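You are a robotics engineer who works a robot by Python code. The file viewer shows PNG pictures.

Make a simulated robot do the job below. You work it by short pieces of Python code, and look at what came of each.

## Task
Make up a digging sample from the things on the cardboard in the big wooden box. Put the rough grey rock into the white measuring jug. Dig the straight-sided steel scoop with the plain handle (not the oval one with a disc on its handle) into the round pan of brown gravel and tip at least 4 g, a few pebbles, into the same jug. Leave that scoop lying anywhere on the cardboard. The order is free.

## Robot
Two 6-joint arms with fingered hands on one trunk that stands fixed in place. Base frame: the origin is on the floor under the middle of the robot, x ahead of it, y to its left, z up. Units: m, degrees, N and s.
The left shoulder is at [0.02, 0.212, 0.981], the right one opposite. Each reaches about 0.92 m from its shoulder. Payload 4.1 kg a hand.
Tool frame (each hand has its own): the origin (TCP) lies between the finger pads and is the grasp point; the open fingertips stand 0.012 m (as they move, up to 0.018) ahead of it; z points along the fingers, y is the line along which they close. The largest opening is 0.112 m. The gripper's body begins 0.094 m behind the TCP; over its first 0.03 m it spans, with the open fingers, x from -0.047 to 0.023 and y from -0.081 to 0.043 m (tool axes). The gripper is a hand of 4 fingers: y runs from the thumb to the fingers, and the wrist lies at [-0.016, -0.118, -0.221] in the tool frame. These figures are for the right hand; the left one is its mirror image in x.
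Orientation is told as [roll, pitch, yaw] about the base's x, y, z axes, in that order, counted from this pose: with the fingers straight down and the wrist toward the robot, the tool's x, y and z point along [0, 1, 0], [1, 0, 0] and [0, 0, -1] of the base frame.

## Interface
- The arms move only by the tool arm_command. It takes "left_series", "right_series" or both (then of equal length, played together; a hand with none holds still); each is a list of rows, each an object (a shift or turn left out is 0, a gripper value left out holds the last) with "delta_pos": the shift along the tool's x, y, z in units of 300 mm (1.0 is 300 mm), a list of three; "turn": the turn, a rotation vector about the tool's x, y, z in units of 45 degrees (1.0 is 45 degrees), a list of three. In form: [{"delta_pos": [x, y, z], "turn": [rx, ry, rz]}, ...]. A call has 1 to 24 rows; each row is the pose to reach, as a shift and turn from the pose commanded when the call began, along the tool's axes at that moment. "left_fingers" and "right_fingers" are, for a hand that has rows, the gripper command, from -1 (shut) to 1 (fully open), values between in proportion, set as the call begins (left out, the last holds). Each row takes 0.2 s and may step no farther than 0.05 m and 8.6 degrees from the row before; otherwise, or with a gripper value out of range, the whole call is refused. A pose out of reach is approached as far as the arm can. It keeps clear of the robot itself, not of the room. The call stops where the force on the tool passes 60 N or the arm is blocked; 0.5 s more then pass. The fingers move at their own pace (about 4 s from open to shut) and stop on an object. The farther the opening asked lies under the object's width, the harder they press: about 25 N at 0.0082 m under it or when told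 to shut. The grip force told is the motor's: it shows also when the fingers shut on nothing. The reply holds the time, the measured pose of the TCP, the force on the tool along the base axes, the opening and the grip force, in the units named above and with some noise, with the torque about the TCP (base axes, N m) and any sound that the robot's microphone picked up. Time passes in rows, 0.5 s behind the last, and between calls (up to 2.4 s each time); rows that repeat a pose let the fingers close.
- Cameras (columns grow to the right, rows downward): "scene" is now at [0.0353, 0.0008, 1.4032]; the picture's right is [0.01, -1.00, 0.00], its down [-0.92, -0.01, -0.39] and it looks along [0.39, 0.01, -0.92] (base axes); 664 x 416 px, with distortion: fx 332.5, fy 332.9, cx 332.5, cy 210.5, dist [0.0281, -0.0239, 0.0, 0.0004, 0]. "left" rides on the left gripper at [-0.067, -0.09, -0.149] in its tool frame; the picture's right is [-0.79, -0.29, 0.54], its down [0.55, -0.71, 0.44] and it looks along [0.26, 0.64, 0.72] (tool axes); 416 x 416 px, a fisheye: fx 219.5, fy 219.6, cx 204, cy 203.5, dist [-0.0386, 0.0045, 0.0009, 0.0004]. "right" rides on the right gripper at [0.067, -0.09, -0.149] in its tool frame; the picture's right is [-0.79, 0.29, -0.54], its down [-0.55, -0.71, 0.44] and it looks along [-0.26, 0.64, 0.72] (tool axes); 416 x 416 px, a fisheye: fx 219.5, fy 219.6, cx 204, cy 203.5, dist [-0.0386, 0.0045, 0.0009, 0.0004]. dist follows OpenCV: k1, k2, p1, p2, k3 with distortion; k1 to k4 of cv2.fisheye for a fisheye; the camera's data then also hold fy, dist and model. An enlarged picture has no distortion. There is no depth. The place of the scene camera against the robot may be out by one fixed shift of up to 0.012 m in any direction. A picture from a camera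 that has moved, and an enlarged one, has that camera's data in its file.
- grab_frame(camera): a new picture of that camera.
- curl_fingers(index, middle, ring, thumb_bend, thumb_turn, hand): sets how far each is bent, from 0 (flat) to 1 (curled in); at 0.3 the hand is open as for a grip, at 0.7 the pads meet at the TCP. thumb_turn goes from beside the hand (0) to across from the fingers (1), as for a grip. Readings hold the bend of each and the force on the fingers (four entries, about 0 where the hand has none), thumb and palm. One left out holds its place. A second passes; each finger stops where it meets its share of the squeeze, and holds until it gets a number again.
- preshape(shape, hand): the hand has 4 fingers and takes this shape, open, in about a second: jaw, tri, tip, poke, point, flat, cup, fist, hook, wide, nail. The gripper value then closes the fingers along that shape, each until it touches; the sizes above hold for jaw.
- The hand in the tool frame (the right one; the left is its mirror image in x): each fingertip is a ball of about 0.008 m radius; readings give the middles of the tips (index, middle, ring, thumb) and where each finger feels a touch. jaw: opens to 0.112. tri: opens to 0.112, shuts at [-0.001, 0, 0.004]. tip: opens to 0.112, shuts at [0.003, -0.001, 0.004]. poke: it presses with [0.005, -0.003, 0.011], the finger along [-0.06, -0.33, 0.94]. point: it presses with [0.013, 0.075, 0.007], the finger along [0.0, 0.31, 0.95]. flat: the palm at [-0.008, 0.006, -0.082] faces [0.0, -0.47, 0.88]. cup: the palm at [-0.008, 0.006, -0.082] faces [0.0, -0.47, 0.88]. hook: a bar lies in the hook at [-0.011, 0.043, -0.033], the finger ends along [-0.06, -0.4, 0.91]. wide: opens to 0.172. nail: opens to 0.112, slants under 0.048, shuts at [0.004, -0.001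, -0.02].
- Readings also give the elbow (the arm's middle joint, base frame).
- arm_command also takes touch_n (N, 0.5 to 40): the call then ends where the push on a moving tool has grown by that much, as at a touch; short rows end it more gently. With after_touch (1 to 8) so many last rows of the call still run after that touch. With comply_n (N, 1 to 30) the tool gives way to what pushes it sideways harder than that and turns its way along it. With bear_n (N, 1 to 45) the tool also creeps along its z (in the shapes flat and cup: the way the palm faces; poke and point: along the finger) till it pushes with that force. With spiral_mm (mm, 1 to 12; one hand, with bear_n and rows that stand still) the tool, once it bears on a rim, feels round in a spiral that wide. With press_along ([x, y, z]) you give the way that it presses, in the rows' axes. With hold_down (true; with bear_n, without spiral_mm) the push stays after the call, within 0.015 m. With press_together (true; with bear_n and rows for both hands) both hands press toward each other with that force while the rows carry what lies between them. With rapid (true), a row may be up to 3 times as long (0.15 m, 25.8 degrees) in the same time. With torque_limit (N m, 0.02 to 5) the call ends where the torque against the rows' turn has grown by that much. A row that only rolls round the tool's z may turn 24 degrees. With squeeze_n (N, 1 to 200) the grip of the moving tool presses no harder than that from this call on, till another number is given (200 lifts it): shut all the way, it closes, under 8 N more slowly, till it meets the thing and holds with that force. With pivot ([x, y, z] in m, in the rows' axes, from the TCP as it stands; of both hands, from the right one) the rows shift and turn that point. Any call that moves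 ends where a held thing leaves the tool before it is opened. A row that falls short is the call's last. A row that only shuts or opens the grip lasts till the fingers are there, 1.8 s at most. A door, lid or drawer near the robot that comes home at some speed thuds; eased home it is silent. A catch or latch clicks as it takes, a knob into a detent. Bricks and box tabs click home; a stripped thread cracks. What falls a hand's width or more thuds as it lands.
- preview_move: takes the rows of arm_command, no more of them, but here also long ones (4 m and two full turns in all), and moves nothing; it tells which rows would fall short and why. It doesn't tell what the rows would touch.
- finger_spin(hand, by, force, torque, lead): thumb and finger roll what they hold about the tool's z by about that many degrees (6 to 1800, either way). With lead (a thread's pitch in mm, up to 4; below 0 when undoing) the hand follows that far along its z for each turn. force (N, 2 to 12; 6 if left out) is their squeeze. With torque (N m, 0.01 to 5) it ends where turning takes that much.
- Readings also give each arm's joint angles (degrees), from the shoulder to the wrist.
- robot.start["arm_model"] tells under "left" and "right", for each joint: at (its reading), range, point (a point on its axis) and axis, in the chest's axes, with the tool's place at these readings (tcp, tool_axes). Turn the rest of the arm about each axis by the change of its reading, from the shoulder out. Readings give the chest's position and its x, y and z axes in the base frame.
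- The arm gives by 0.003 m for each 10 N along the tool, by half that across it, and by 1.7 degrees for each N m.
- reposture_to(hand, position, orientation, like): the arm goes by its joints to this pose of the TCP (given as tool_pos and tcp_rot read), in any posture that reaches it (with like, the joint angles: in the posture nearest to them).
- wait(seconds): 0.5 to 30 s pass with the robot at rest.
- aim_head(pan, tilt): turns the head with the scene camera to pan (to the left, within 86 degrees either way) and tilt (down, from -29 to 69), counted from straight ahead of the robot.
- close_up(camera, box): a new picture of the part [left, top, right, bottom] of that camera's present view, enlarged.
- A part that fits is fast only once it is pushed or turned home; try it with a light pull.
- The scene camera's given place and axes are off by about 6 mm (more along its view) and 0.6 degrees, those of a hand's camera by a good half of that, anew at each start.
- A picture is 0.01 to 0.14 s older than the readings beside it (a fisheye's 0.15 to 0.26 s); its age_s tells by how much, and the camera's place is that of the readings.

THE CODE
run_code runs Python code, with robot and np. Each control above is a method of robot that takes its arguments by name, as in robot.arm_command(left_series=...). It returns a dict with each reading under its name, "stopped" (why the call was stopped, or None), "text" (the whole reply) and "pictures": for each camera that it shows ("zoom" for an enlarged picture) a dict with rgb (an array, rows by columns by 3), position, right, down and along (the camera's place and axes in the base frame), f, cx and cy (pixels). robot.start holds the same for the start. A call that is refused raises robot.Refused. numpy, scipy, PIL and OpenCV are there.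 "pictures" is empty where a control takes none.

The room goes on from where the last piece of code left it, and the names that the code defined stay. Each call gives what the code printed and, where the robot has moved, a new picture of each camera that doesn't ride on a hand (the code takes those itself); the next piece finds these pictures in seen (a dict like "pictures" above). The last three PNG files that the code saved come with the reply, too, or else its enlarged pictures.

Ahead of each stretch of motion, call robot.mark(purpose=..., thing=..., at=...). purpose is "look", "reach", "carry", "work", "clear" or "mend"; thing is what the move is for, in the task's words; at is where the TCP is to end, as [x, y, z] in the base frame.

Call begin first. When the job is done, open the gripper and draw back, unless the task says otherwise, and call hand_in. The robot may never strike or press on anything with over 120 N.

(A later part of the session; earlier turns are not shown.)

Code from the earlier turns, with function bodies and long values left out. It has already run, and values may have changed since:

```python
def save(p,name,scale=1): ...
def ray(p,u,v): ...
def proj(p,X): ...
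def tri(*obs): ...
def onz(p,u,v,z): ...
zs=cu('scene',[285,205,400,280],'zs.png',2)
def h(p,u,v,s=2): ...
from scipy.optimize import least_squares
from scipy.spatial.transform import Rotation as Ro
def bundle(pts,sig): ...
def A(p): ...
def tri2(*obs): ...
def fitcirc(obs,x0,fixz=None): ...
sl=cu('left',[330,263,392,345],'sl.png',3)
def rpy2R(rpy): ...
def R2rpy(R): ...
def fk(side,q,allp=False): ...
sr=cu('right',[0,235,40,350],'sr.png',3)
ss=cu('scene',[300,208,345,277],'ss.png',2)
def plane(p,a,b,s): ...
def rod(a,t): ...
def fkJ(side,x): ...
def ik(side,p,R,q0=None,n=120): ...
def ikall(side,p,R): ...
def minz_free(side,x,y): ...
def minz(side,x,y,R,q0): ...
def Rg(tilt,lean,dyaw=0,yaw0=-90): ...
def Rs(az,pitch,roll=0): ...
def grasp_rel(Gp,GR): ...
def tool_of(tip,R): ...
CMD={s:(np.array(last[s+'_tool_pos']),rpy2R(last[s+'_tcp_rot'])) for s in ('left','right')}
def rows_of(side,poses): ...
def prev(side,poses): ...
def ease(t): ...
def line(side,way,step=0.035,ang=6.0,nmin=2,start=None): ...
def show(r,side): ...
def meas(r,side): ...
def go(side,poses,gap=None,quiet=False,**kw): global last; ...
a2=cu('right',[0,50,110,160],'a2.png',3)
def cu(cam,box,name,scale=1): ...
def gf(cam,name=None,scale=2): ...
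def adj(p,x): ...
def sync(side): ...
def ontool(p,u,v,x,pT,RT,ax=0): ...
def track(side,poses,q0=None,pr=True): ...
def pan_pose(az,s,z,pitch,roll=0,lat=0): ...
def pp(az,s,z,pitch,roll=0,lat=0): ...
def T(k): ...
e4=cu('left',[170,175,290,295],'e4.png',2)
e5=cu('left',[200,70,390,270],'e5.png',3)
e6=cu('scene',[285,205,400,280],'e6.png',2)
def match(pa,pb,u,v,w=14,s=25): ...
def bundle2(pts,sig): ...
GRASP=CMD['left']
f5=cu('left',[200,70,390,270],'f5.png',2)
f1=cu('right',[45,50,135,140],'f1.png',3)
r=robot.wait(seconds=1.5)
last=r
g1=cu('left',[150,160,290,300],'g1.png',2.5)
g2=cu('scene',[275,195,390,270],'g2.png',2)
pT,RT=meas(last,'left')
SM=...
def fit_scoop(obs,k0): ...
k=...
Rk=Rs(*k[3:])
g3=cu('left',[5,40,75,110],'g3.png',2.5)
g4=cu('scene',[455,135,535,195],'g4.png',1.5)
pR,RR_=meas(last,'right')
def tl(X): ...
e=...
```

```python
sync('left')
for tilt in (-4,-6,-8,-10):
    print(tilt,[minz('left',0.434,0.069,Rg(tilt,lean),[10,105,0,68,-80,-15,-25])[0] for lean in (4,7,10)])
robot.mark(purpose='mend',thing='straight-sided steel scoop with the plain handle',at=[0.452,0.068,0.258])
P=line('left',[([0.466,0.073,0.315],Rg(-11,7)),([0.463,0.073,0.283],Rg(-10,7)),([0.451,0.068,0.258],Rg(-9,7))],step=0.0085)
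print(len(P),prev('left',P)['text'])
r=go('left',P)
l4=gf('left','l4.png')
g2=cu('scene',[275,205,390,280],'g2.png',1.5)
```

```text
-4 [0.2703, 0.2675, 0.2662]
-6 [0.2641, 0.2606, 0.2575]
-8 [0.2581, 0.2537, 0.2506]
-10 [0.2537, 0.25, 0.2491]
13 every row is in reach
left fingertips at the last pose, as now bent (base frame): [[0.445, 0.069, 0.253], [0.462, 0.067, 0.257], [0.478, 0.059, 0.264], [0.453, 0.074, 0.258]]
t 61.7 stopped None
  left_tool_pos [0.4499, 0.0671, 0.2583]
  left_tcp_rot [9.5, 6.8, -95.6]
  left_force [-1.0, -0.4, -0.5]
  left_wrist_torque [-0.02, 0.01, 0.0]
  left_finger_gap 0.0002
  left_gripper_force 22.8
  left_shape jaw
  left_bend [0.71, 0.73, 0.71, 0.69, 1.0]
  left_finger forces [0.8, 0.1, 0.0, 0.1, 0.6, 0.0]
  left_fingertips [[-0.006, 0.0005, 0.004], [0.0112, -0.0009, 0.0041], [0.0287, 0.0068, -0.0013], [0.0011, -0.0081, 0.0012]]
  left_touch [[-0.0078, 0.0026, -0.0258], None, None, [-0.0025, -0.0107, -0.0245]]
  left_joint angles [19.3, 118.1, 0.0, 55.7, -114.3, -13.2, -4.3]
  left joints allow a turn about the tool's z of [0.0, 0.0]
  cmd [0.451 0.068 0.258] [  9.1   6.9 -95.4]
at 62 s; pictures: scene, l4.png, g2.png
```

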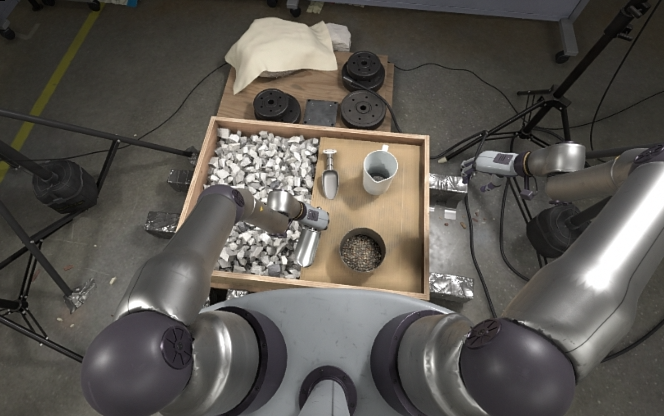

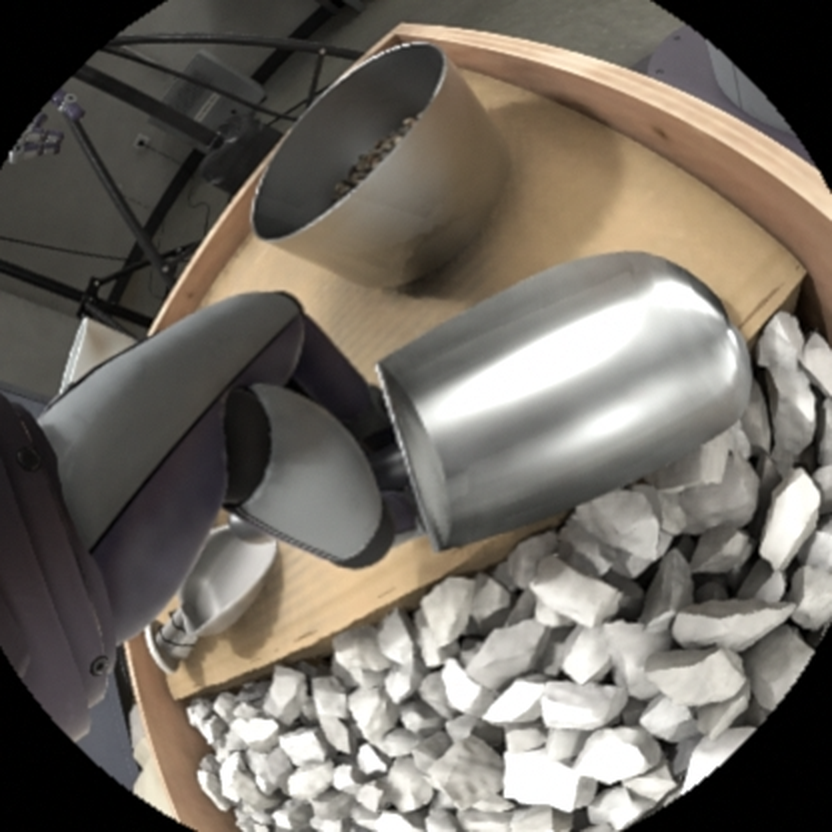

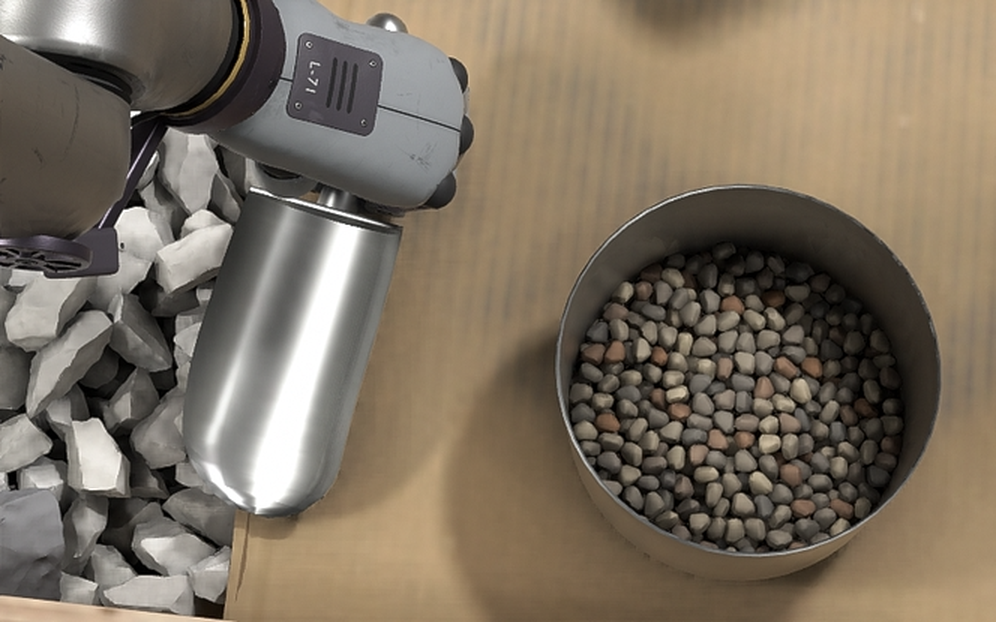

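```python
g1=cu('left',[160,160,290,290],'g1.png',2)
k,e=fit_scoop([('L',h(l4,438,551)),('R',h(l4,379,363)),('tip',h(l4,728,335)),('L',h(g2,250,188,1.5)),('R',h(g2,402,228,1.5)),('tip',h(g2,250,513,1.5)),('end',h(g2,383,35,1.5))],[0.3,0.1,0.245,165,10,0])
print(k.round(4),e)
pT,RT=meas(last,'left'); Rk=Rs(*k[3:])
for n in SM: print(n,(k[:3]+Rk@SM[n]).round(4),'tool',(RT.T@(k[:3]+Rk@SM[n]-pT)).round(4))
print((RT.T@Rk).round(2))
def rel_from(root,alpha,lean,yaw=0):
    M=Ro.from_euler('z',yaw,degrees=True).as_matrix()@Ro.from_euler('y',alpha-6,degrees=True).as_matrix()@np.diag([-1.,1,-1])@Ro.from_euler('x',lean,degrees=True).as_matrix()
    tip=np.array(root)-M@SM['root']
    return -M.T@tip,M.T
for name,root,al in (('loose',[-0.025,0,-0.056],15),('tight',[-0.028,0.005,-0.072],0),('pinch',[-0.024,0,0.003],0)):
    gp,gR=rel_from(root,al,10)
    print(name,gp.round(3),gR.T.round(2).tolist())
    for roll in (0,10):
      for az in (120,135,150,165,180,210,240,270):
        print(roll,az,[ikall('left',*pan_pose(az,s,z,pitch,roll))[0][1] for s,pitch,z in ((-0.015,46,0.268),(0.01,42,0.246),(0.058,33,0.244),(0.06,5,0.325))])
```

```text
[  0.3122   0.1064   0.2353 163.8695  15.3683   5.4985] 1.0
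L [0.4361 0.1099 0.2963] tool [-0.0122 -0.0455 -0.0353]
R [0.4151 0.0435 0.3028] tool [-0.0241  0.0214 -0.052 ]
tip [0.3115 0.1069 0.2382] tool [-0.1435 -0.0236 -0.0006]
root [0.4297 0.0741 0.2864] tool [-0.016  -0.0083 -0.0303]
end [0.5001 0.0546 0.3147] tool [ 0.0599  0.0008 -0.0477]
[[-0.98 -0.17 -0.08]
 [-0.14  0.96 -0.26]
 [ 0.12 -0.24 -0.96]]
loose [-0.147 -0.01  -0.041] [[-0.99, -0.03, -0.15], [0.0, 0.98, -0.17], [0.16, -0.17, -0.97]]
0 120 [0.0222, 0.0375, 0.0415, 0.0823]
0 135 [0.0134, 0.0299, 0.0337, 0.0719]
0 150 [0.0064, 0.0238, 0.0285, 0.0594]
0 165 [0.0015, 0.0194, 0.0255, 0.042]
0 180 [0.0, 0.0168, 0.0241, 0.0229]
0 210 [0.0003, 0.018, 0.0268, 0.0]
0 240 [0.0021, 0.0197, 0.0295, 0.0]
0 270 [0.0077, 0.0254, 0.0355, 0.0054]
10 120 [0.0394, 0.0532, 0.058, 0.0916]
10 135 [0.0262, 0.0411, 0.0454, 0.0802]
10 150 [0.0132, 0.0299, 0.0348, 0.065]
10 165 [0.0031, 0.0212, 0.0275, 0.0464]
10 180 [0.0, 0.0161, 0.0241, 0.0263]
10 210 [0.0001, 0.0183, 0.0286, 0.0]
10 240 [0.01, 0.0278, 0.0393, 0.0]
10 270 [0.0185, 0.0367, 0.0482, 0.024]
tight [-0.166 -0.017 -0.05 ] [[-0.99, 0.02, 0.1], [0.0, 0.98, -0.17], [-0.1, -0.17, -0.98]]
0 120 [0.0336, 0.0477, 0.0482, 0.0679]
0 135 [0.0263, 0.0411, 0.0421, 0.0561]
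0 150 [0.0207, 0.0361, 0.0383, 0.0427]
0 165 [0.0174, 0.0332, 0.0369, 0.0294]
0 180 [0.0169, 0.0328, 0.0378, 0.0193]
0 210 [0.0221, 0.0381, 0.045, 0.0045]
0 240 [0.0247, 0.041, 0.0487, 0.0039]
0 270 [0.0302, 0.0464, 0.0542, 0.013]
10 120 [0.0487, 0.0618, 0.0628, 0.0822]
10 135 [0.0373, 0.0514, 0.0525, 0.0683]
10 150 [0.0271, 0.0423, 0.0446, 0.0528]
10 165 [0.0197, 0.0359, 0.0399, 0.0367]
10 180 [0.0166, 0.0332, 0.0391, 0.0226]
10 210 [0.0227, 0.0394, 0.048, 0.0075]
10 240 [0.0326, 0.0492, 0.0584, 0.0158]
10 270 [0.0395, 0.0564, 0.0656, 0.0325]
pinch [-0.155  0.001  0.022] [[-0.99, 0.02, 0.1], [0.0, 0.98, -0.17], [-0.1, -0.17, -0.98]]
0 120 [0.0, 0.0, 0.0, 0.0155]
0 135 [0.0, 0.0, 0.0, 0.0054]
0 150 [0.0, 0.0, 0.0, 0.0]
0 165 [0.0, 0.0, 0.0, 0.0]
0 180 [0.0, 0.0073, 0.0046, 0.0]
0 210 [0.0045, 0.0167, 0.0149, 0.0]
0 240 [0.0086, 0.0212, 0.02, 0.0]
0 270 [0.0166, 0.0285, 0.0273, 0.0]
10 120 [0.0, 0.0045, 0.0024, 0.0294]
10 135 [0.0, 0.0, 0.0, 0.0158]
10 150 [0.0, 0.0, 0.0, 0.0]
10 165 [0.0, 0.0, 0.0, 0.0]
10 180 [0.0, 0.0025, 0.001, 0.0]
10 210 [0.0099, 0.0223, 0.0223, 0.0]
10 240 [0.0159, 0.029, 0.0295, 0.0]
10 270 [0.0215, 0.0344, 0.0351, 0.0]
at 65 s; pictures: g1.png
```

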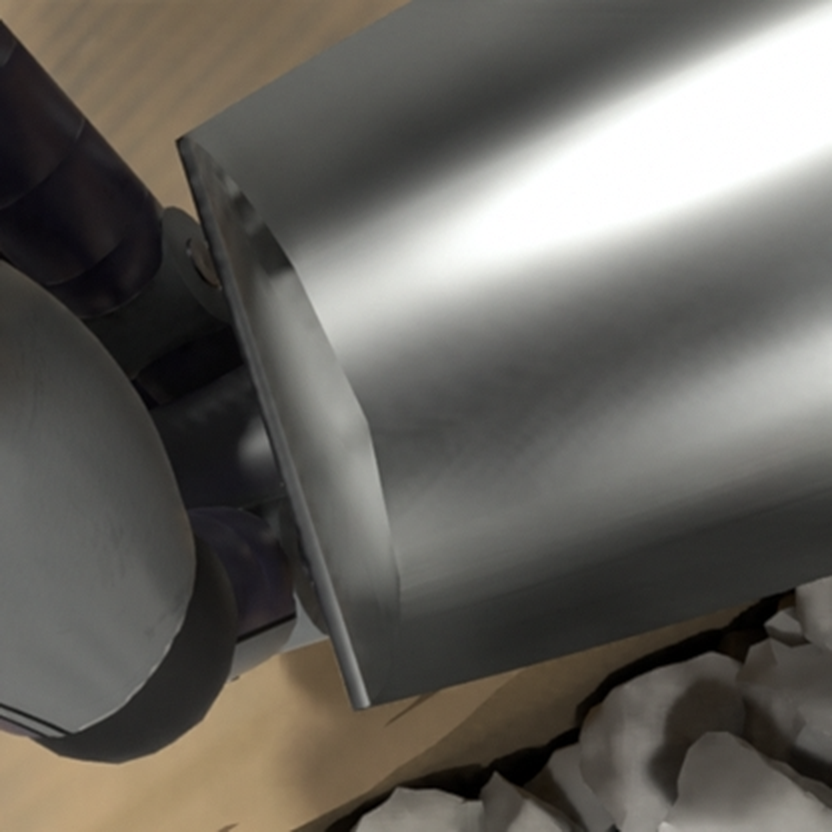

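```python
def Rg2(az,tilt,lean): return Ro.from_euler('z',az-180,degrees=True).as_matrix()@Ro.from_euler('y',tilt,degrees=True).as_matrix()@rpy2R([0,lean,-90])
for x,y,az in ((0.458,0.065,164),(0.452,0.067,164),(0.448,0.078,168)):
  print(x,y,az)
  for tilt in (-6,-8,-10,-12):
    print(tilt,[minz('left',x,y,Rg2(az,tilt,lean),[10,105,0,68,-80,-15,-25])[0] for lean in (4,7,10,13,16)])
```

```text
0.458 0.065 164
-6 [0.2931, 0.2884, 0.2878, 9, 0.3272]
-8 [0.2872, 0.2825, 0.2794, 0.3109, 0.2944]
-10 [0.2819, 0.2769, 0.2734, 0.2712, 0.2697]
-12 [0.2766, 0.2712, 0.2666, 0.2609, 0.2575]
0.452 0.067 164
-6 [0.2887, 0.2844, 0.2812, 0.3334, 0.3134]
-8 [0.2831, 0.2784, 0.2753, 0.2994, 0.2837]
-10 [0.2778, 0.2728, 0.2694, 0.2669, 0.2609]
-12 [0.2725, 0.2672, 0.2619, 0.2559, 0.255]
0.448 0.078 168
-6 [0.2787, 0.275, 0.2722, 0.3006, 0.2859]
-8 [0.2734, 0.2691, 0.2662, 0.2734, 0.2619]
-10 [0.2678, 0.2631, 0.2587, 0.2531, 0.2519]
-12 [0.2625, 0.2569, 0.2519, 0.2497, 0.2519]
at 65 s; pictures: none, as the robot has not moved
```

```python
for x,y,az in ((0.456,0.066,174),(0.456,0.066,178),(0.456,0.066,182),(0.447,0.074,174),(0.447,0.074,178)):
  print(x,y,az)
  for tilt in (-6,-8,-10,-12):
    print(tilt,[minz('left',x,y,Rg2(az,tilt,lean),[10,105,0,68,-80,-15,-25])[0] for lean in (4,7,10,12)])
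```

```text
0.456 0.066 174
-6 [0.2772, 0.2741, 0.2725, 0.2725]
-8 [0.2709, 0.2672, 0.2641, 0.2619]
-10 [0.265, 0.2606, 0.2575, 0.2566]
-12 [0.2606, 0.2569, 0.2553, 0.2556]
0.456 0.066 178
-6 [0.2709, 0.2678, 0.2662, 0.2662]
-8 [0.2647, 0.2609, 0.2581, 0.2575]
-10 [0.2603, 0.2572, 0.2559, 0.2566]
-12 [0.2575, 0.2553, 0.2553, 0.2562]
0.456 0.066 182
-6 [0.2647, 0.2616, 0.2594, 0.2587]
-8 [0.26, 0.2575, 0.2569, 0.2575]
-10 [0.2575, 0.2559, 0.2559, 0.2572]
-12 [0.2559, 0.255, 0.2559, 0.2572]
0.447 0.074 174
-6 [0.2703, 0.2672, 0.2653, 0.2703]
-8 [0.2644, 0.26, 0.2559, 0.2537]
-10 [0.2587, 0.2544, 0.2516, 0.2512]
-12 [0.255, 0.2516, 0.2503, 0.2509]
0.447 0.074 178
-6 [0.2641, 0.2606, 0.2578, 0.2559]
-8 [0.2584, 0.2547, 0.2525, 0.2522]
-10 [0.2544, 0.2516, 0.2509, 0.2516]
-12 [0.2522, 0.2503, 0.2503, 0.2516]
at 65 s; pictures: none, as the robot has not moved
```

```python
sync('left')
robot.mark(purpose='mend',thing='straight-sided steel scoop with the plain handle',at=[0.45,0.072,0.275])
RG=Rg2(176,-9,8)
P=line('left',[([0.447,0.073,0.258],RG)],nmin=3)
P+=[P[-1]]*3
P+=line('left',[([0.451,0.073,0.275],RG)],start=P[-1],nmin=3)
r=go('left',P,gap=0.036)
l5=gf('left','l5.png')
g1=cu('left',[170,180,300,310],'g1.png',2)
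g2=cu('scene',[275,205,390,280],'g2.png',1.5)
```

```text
t 67.0 stopped None
  left_tool_pos [0.4517, 0.0727, 0.2763]
  left_tcp_rot [8.9, 7.8, -93.1]
  left_force [0.5, -0.2, -0.2]
  left_wrist_torque [0.02, 0.02, 0.01]
  left_finger_gap 0.0371
  left_gripper_force 0.1
  left_shape jaw
  left_bend [0.57, 0.57, 0.57, 0.57, 1.0]
  left_finger forces [0.1, 0.0, 0.1, 0.0, 0.1, 0.0]
  left_fingertips [[-0.0075, 0.0262, 0.0047], [0.0116, 0.0262, 0.0034], [0.0304, 0.0258, 0.0017], [0.0005, -0.0274, 0.0028]]
  left_joint angles [14.1, 113.4, 0.0, 65.1, -82.0, -11.0, -29.4]
  left joints allow a turn about the tool's z of [0.0, 0.0]
  cmd [0.451 0.073 0.275] [  9.1   7.9 -92.7]
at 68 s; pictures: scene, l5.png, g1.png, g2.png
```

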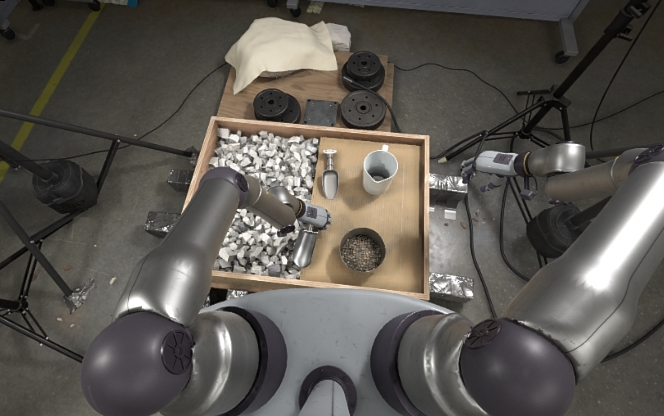

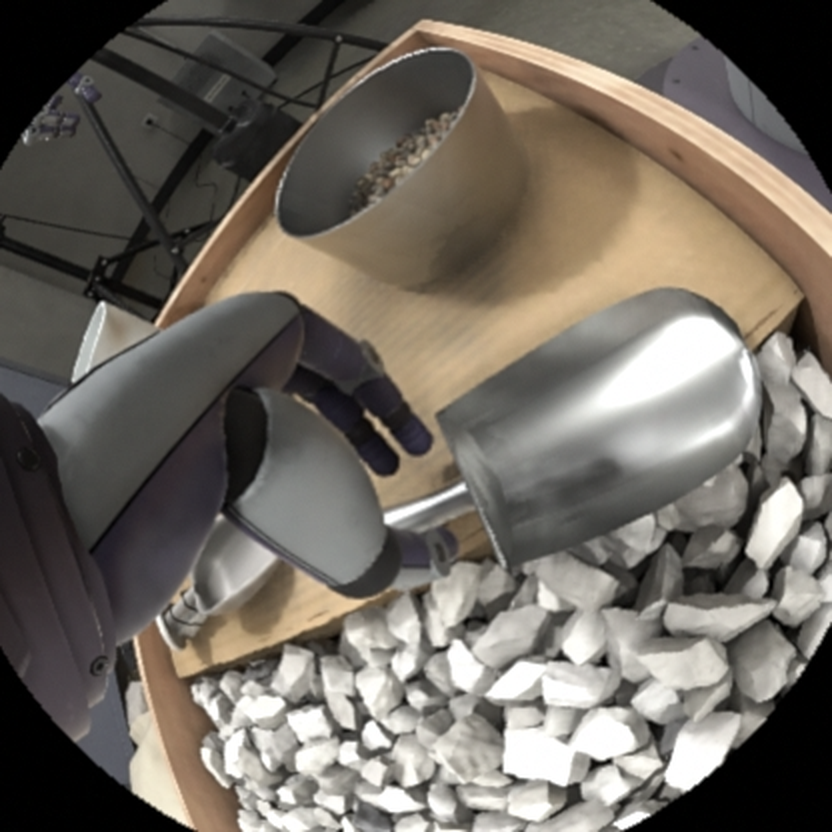

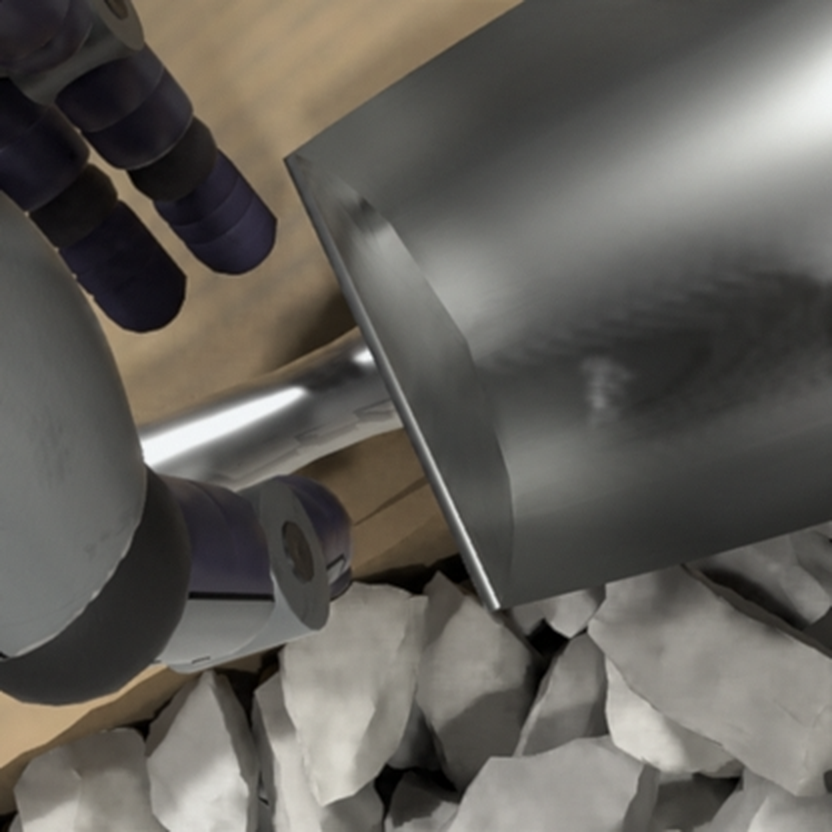

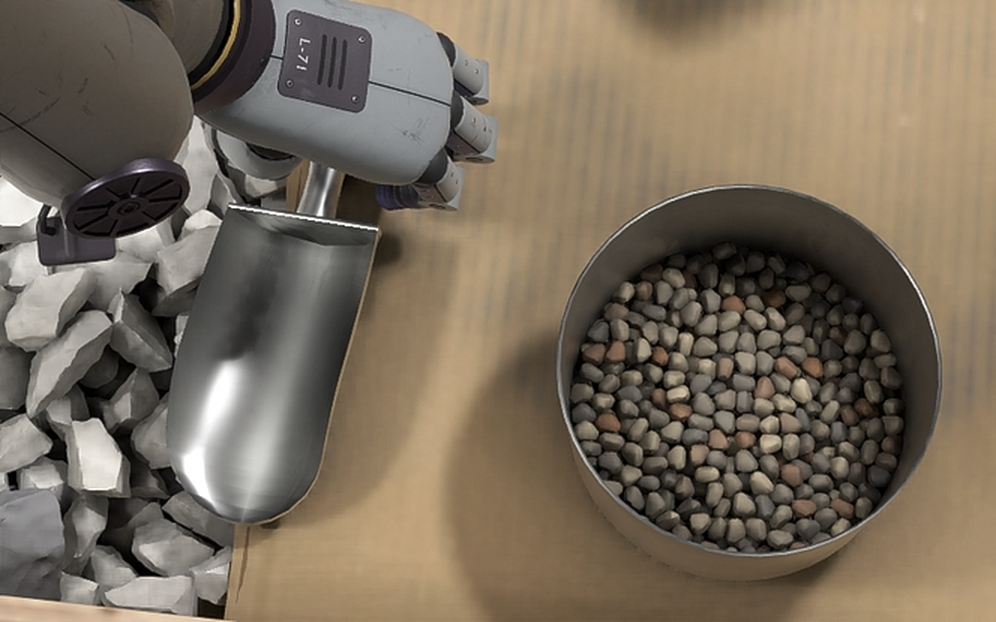

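```python
k,e=fit_scoop([('L',h(g1,495,611)),('R',h(g1,286,158)),('tip',h(l5,745,362)),('L',h(g2,229,206,1.5)),('R',h(g2,379,229,1.5)),('tip',h(g2,243,522,1.5))],[0.3,0.1,0.24,165,0,0])
print(k.round(4),e)
pT,RT=meas(last,'left'); Rk=Rs(*k[3:])
for n in SM: print(n,(k[:3]+Rk@SM[n]).round(4),'tool',(RT.T@(k[:3]+Rk@SM[n]-pT)).round(4))
# same fit on the first grip, where touch told the handle's place
k1,e=fit_scoop([('L',h(e4,521,630)),('R',h(e4,194,159)),('tip',h(e5,698,532,3)),('L',h(e6,302,322)),('R',h(e6,517,319)),('tip',h(e6,400,742))],[0.3,0.05,0.24,180,0,0]); print(k1.round(4),e)
for n in ('root','end'): print(n,(GRASP[1].T@(k1[:3]+Rs(*k1[3:])@SM[n]-GRASP[0])).round(4))
r=robot.curl_fingers(ring=0.79,hand='left'); last=r; show(r,'left')
f1=cu('right',[65,65,135,135],'f1.png',2.5)
```

```text
[  0.3075   0.1124   0.2294 164.8149   5.5117  19.0461] 0.9
L [0.442  0.1206 0.2597] tool [-0.0156 -0.0446  0.0207]
R [0.4226 0.0573 0.2824] tool [-0.0266  0.0159 -0.0127]
tip [0.3075 0.1134 0.2322] tool [-0.1519 -0.0265  0.0249]
root [0.4333 0.084  0.258 ] tool [-0.0218 -0.0077  0.0163]
end [0.5082 0.0663 0.273 ] tool [0.0557 0.0037 0.0115]
[  0.289    0.0507   0.2403 176.669    0.8119  12.4161] 1.2
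root [-0.0229 -0.0035 -0.0041]
end [ 0.055  -0.0083  0.0037]
t 71.3 stopped None
  left_tool_pos [0.4514, 0.0727, 0.2762]
  left_tcp_rot [8.9, 7.8, -93.1]
  left_force [0.3, -0.2, 0.4]
  left_mean force [-0.07, 0.08, -0.09]
  left_wrist_torque [0.03, 0.03, 0.0]
  left_finger_gap 0.0377
  left_gripper_force 0.1
  left_shape fingers
  left_bend [0.57, 0.57, 0.78, 0.57, 1.0]
  left_finger forces [0.1, 0.0, 0.0, 0.0, 0.1, 0.1]
  left_fingertips [[-0.0075, 0.0262, 0.0047], [0.0116, 0.0262, 0.0034], [0.028, -0.0079, -0.013], [-0.0005, -0.026, 0.0026]]
  left_joint angles [14.1, 113.4, 0.0, 65.0, -82.1, -11.0, -29.3]
at 71 s; pictures: scene, f1.png
```

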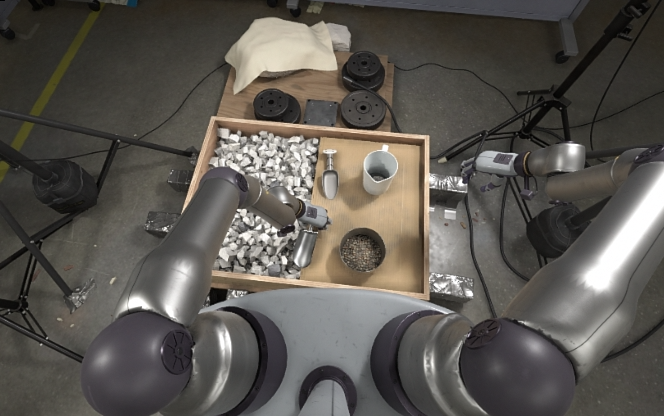

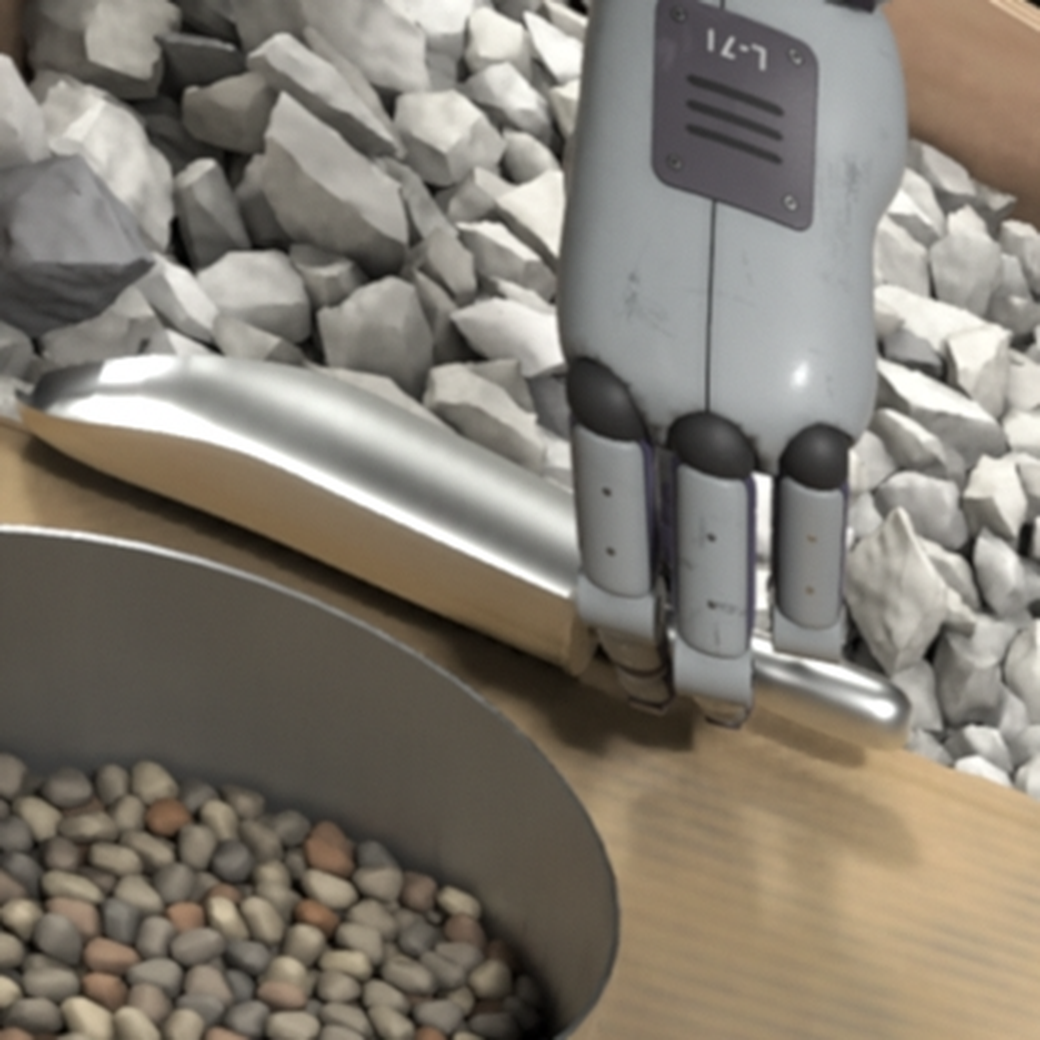

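```python
obs=[('L',h(g1,495,611)),('R',h(g1,286,158)),('tip',h(l5,745,362)),('L',h(g2,229,206,1.5)),('R',h(g2,379,229,1.5)),('tip',h(g2,243,522,1.5)),('tip',h(f1,22,402,2.5)),('end',h(f1,872,713,2.5))]
k,e=fit_scoop(obs,[0.3,0.1,0.24,165,0,0]); print(k.round(4),e)
pT,RT=meas(last,'left'); Rk=Rs(*k[3:])
for n in SM: print(n,(k[:3]+Rk@SM[n]).round(4),'tool',(RT.T@(k[:3]+Rk@SM[n]-pT)).round(4))
print(tri2(h(g2,243,522,1.5),h(f1,22,402,2.5)))
k0,e=fit_scoop([('L',h(zs,328,311)),('R',h(zs,542,346)),('tip',h(zs,368,746)),('L',h(sl,263,426,3)),('R',h(sl,484,303,3)),('R',h(sr,116,299,3)),('tip',h(sl,882,952,3)),('end',h(ss,688,85)),('end',h(sr,238,80,3)),('end',h(a2,490,1048,3))],[0.3,0.05,0.24,174,0,-10]); print(k0.round(4),e)
print('end at start',tri2(h(ss,688,85),h(sr,238,80,3),h(a2,490,1048,3)),k0[:3]+Rs(*k0[3:])@SM['end'])
for al in (0,5):
  for rel in (15,27):
    gp,gR=rel_from([-0.024,0,0.003],al,rel)
    for roll in (0,10):
      print(al,rel,roll,[(az,max(ik('left',*pan_pose(az,s,z,pitch,roll),[-8,115,0,75,-50,-40,-80])[1] for s,pitch,z in ((-0.015,46,0.268),(0.01,42,0.246),(0.058,31,0.243),(0.064,20,0.27)))) for az in (120,130,140,150,160,170)])
```

```text
[  0.3064   0.1136   0.2342 164.2229   3.0663  19.3605] 2.5
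L [0.4422 0.1202 0.2588] tool [-0.0153 -0.0442  0.0215]
R [0.4231 0.057  0.282 ] tool [-0.0259  0.0163 -0.0122]
tip [0.3065 0.1146 0.2371] tool [-0.1519 -0.0284  0.0201]
root [0.433  0.0837 0.2572] tool [-0.0218 -0.0073  0.017 ]
end [0.5083 0.0652 0.269 ] tool [0.0555 0.0054 0.0153]
(array([0.3032, 0.1106, 0.2454]), [0.0013, 0.0013])
[  0.2894   0.0621   0.2409 174.2021  -0.8345 -11.7901] 2.0
end at start (array([0.4963, 0.0374, 0.2606]), [0.003, 0.0013, 0.003]) [0.4971764  0.03587817 0.26235997]
0 15 0 [(120, 0.0), (130, 0.0), (140, 0.0), (150, 0.0), (160, 0.0007), (170, 0.0055)]
0 15 10 [(120, 0.0038), (130, 0.0), (140, 0.0), (150, 0.0), (160, 0.0), (170, 0.0)]
0 27 0 [(120, 0.0), (130, 0.0), (140, 0.004), (150, 0.0084), (160, 0.0124), (170, 0.0158)]
0 27 10 [(120, 0.0), (130, 0.0), (140, 0.0), (150, 0.0), (160, 0.0018), (170, 0.0064)]
5 15 0 [(120, 0.0), (130, 0.0), (140, 0.0), (150, 0.0), (160, 0.0), (170, 0.0)]
5 15 10 [(120, 0.0106), (130, 0.0009), (140, 0.0), (150, 0.0), (160, 0.0), (170, 0.0)]
5 27 0 [(120, 0.0), (130, 0.0026), (140, 0.0092), (150, 0.0109), (160, 0.0075), (170, 0.0074)]
5 27 10 [(120, 0.0), (130, 0.0), (140, 0.0), (150, 0.0), (160, 0.0), (170, 0.0)]
at 71 s; pictures: none, as the robot has not moved
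```

```python
sync('left'); p0,R0_=CMD['left']
p1=p0+R0_@np.array([0.001,-0.003,0.0143]); print(p1)
robot.mark(purpose='mend',thing='straight-sided steel scoop with the plain handle',at=[float(v) for v in p1])
r=go('left',line('left',[(p1,R0_)],nmin=3))
r=robot.curl_fingers(index=0.70,middle=0.685,thumb_bend=0.70,hand='left'); last=r; show(r,'left')
l6=gf('left','l6.png')
g1=cu('left',[170,180,300,310],'g1.png',2)
g2=cu('scene',[275,205,390,280],'g2.png',1.5)
```

```text
[0.45485892 0.07738842 0.26276331]
t 72.4 stopped None
  left_tool_pos [0.4547, 0.0784, 0.2616]
  left_tcp_rot [8.8, 7.9, -93.0]
  left_force [0.0, -0.2, -0.3]
  left_wrist_torque [-0.03, 0.0, -0.01]
  left_finger_gap 0.0377
  left_gripper_force 0.1
  left_shape fingers
  left_bend [0.57, 0.57, 0.79, 0.57, 1.0]
  left_finger forces [0.0, 0.1, 0.0, 0.0, 0.0, 0.0]
  left_fingertips [[-0.0075, 0.0262, 0.0047], [0.0116, 0.0262, 0.0034], [0.0281, -0.0099, -0.0125], [-0.0005, -0.026, 0.0026]]
  left_joint angles [18.3, 116.7, 0.0, 58.0, -104.8, -11.3, -10.4]
  left joints allow a turn about the tool's z of [0.0, 0.0]
  cmd [0.4549 0.0774 0.2628] [  8.9   7.8 -93.1]
t 73.7 stopped None
  left_tool_pos [0.4546, 0.0782, 0.2616]
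  left_tcp_rot [8.9, 7.9, -93.1]
  left_force [-0.3, 0.0, 0.1]
  left_mean force [-0.05, 0.31, 0.01]
  left_wrist_torque [0.02, 0.0, -0.02]
  left_finger_gap 0.0108
  left_gripper_force 10.5
  left_shape fingers
  left_bend [0.64, 0.63, 0.79, 0.7, 1.0]
  left_finger forces [4.8, 5.5, 0.1, 0.0, 10.7, 0.1]
  left_fingertips [[-0.0068, 0.0134, 0.0062], [0.0109, 0.0166, 0.0064], [0.0281, -0.0099, -0.0125], [-0.0007, -0.011, 0.0037]]
  left_touch [[-0.008, 0.0099, 0.0003], [0.0119, 0.0105, 0.0048], None, [-0.0003, -0.0053, 0.0024]]
  left_joint angles [18.3, 116.7, 0.0, 58.1, -104.7, -11.4, -10.6]
at 75 s; pictures: scene, l6.png, g1.png, g2.png
```

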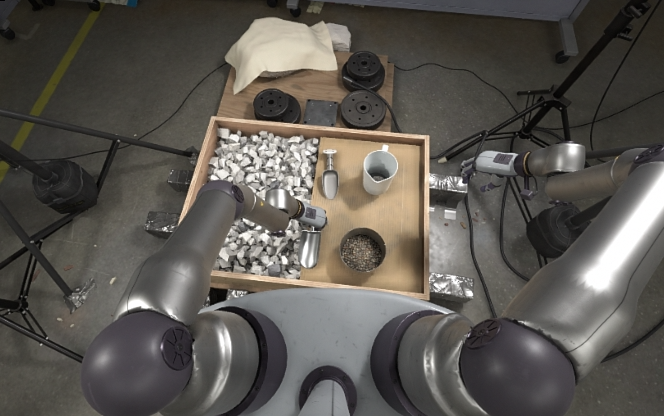

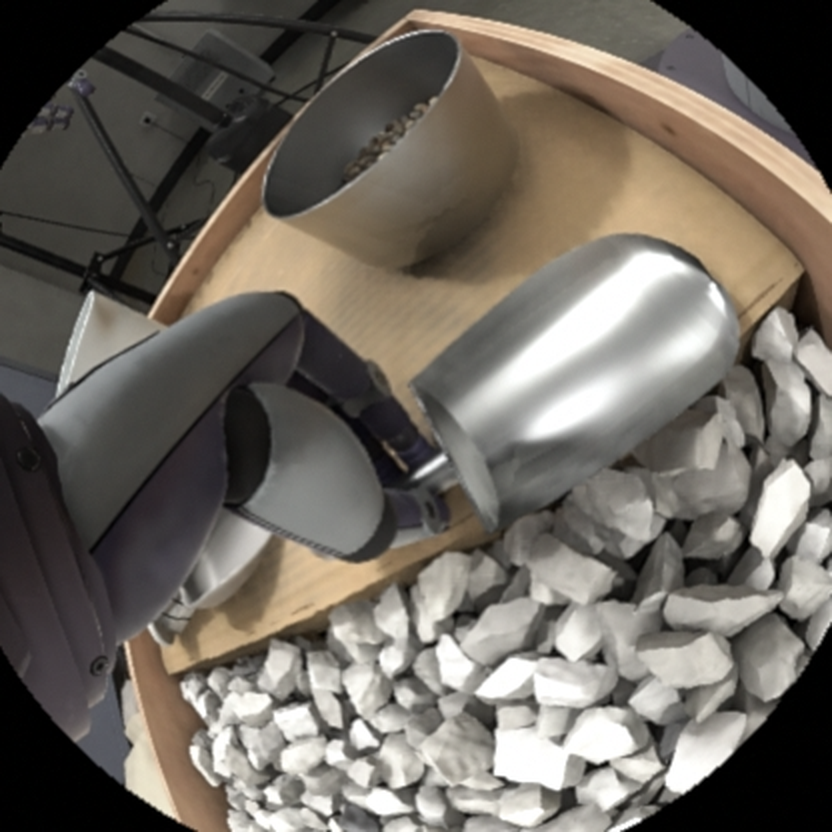

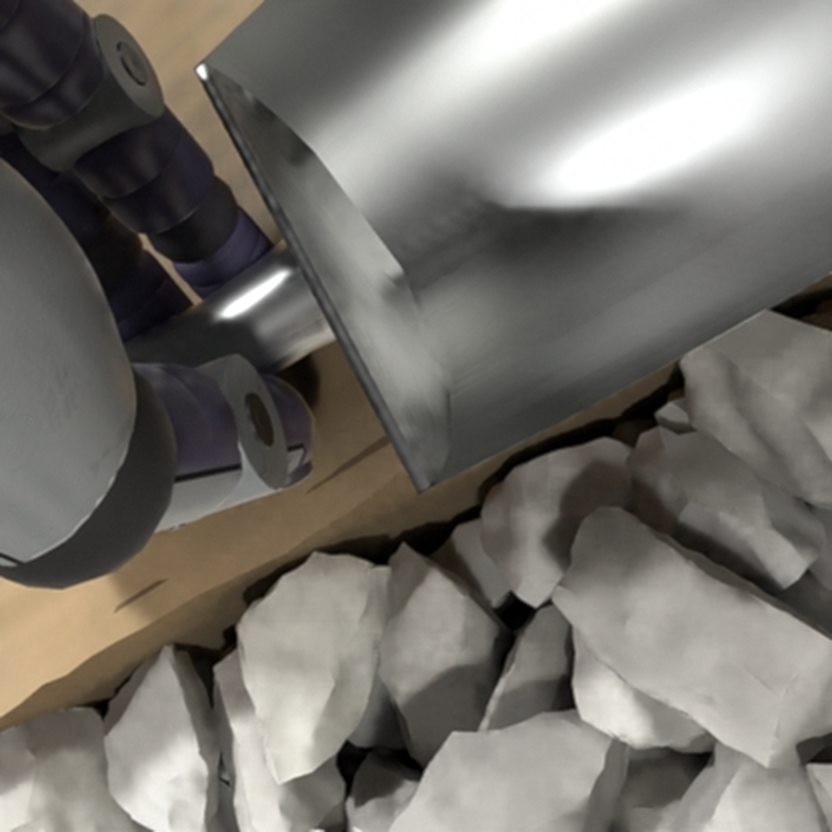

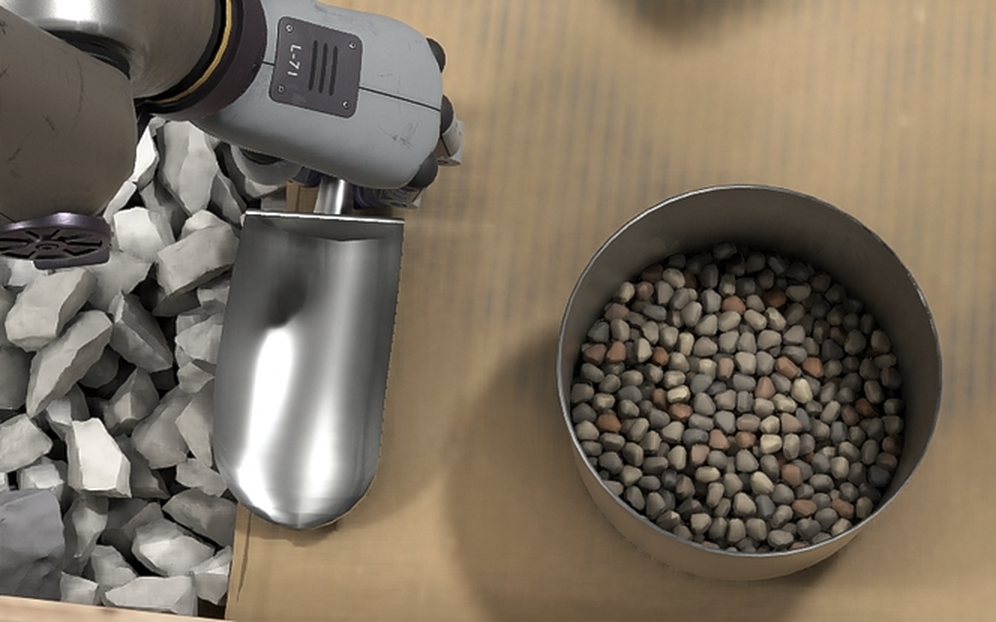

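```python
r=robot.curl_fingers(index=0.70,middle=0.66,ring=0.768,hand='left'); last=r; show(r,'left')
g1=cu('left',[170,180,300,310],'g1.png',2)
f5=cu('left',[200,80,390,270],'f5.png',3)
g2=cu('scene',[275,205,390,280],'g2.png',1.5)
```

```text
t 78.0 stopped None
  left_tool_pos [0.455, 0.0782, 0.2612]
  left_tcp_rot [9.0, 7.8, -93.0]
  left_force [0.0, 0.6, 0.3]
  left_mean force [-0.05, 0.16, -0.35]
  left_wrist_torque [-0.02, -0.03, 0.01]
  left_finger_gap 0.0077
  left_gripper_force 11.8
  left_shape fingers
  left_bend [0.66, 0.59, 0.76, 0.69, 1.0]
  left_finger forces [4.6, 6.4, 7.2, 0.1, 5.5, 0.0]
  left_fingertips [[-0.0076, 0.0119, 0.0046], [0.0115, 0.0211, 0.0061], [0.028, -0.0036, -0.0079], [0.0012, -0.0089, 0.0025]]
  left_touch [[-0.0068, 0.0107, -0.0023], [0.0141, 0.0191, 0.0026], [0.0263, 0.007, -0.0075], [-0.0017, -0.0041, -0.0043]]
  left_joint angles [18.3, 116.8, 0.0, 57.9, -104.6, -11.5, -10.7]
at 79 s; pictures: scene, g1.png, f5.png, g2.png
```

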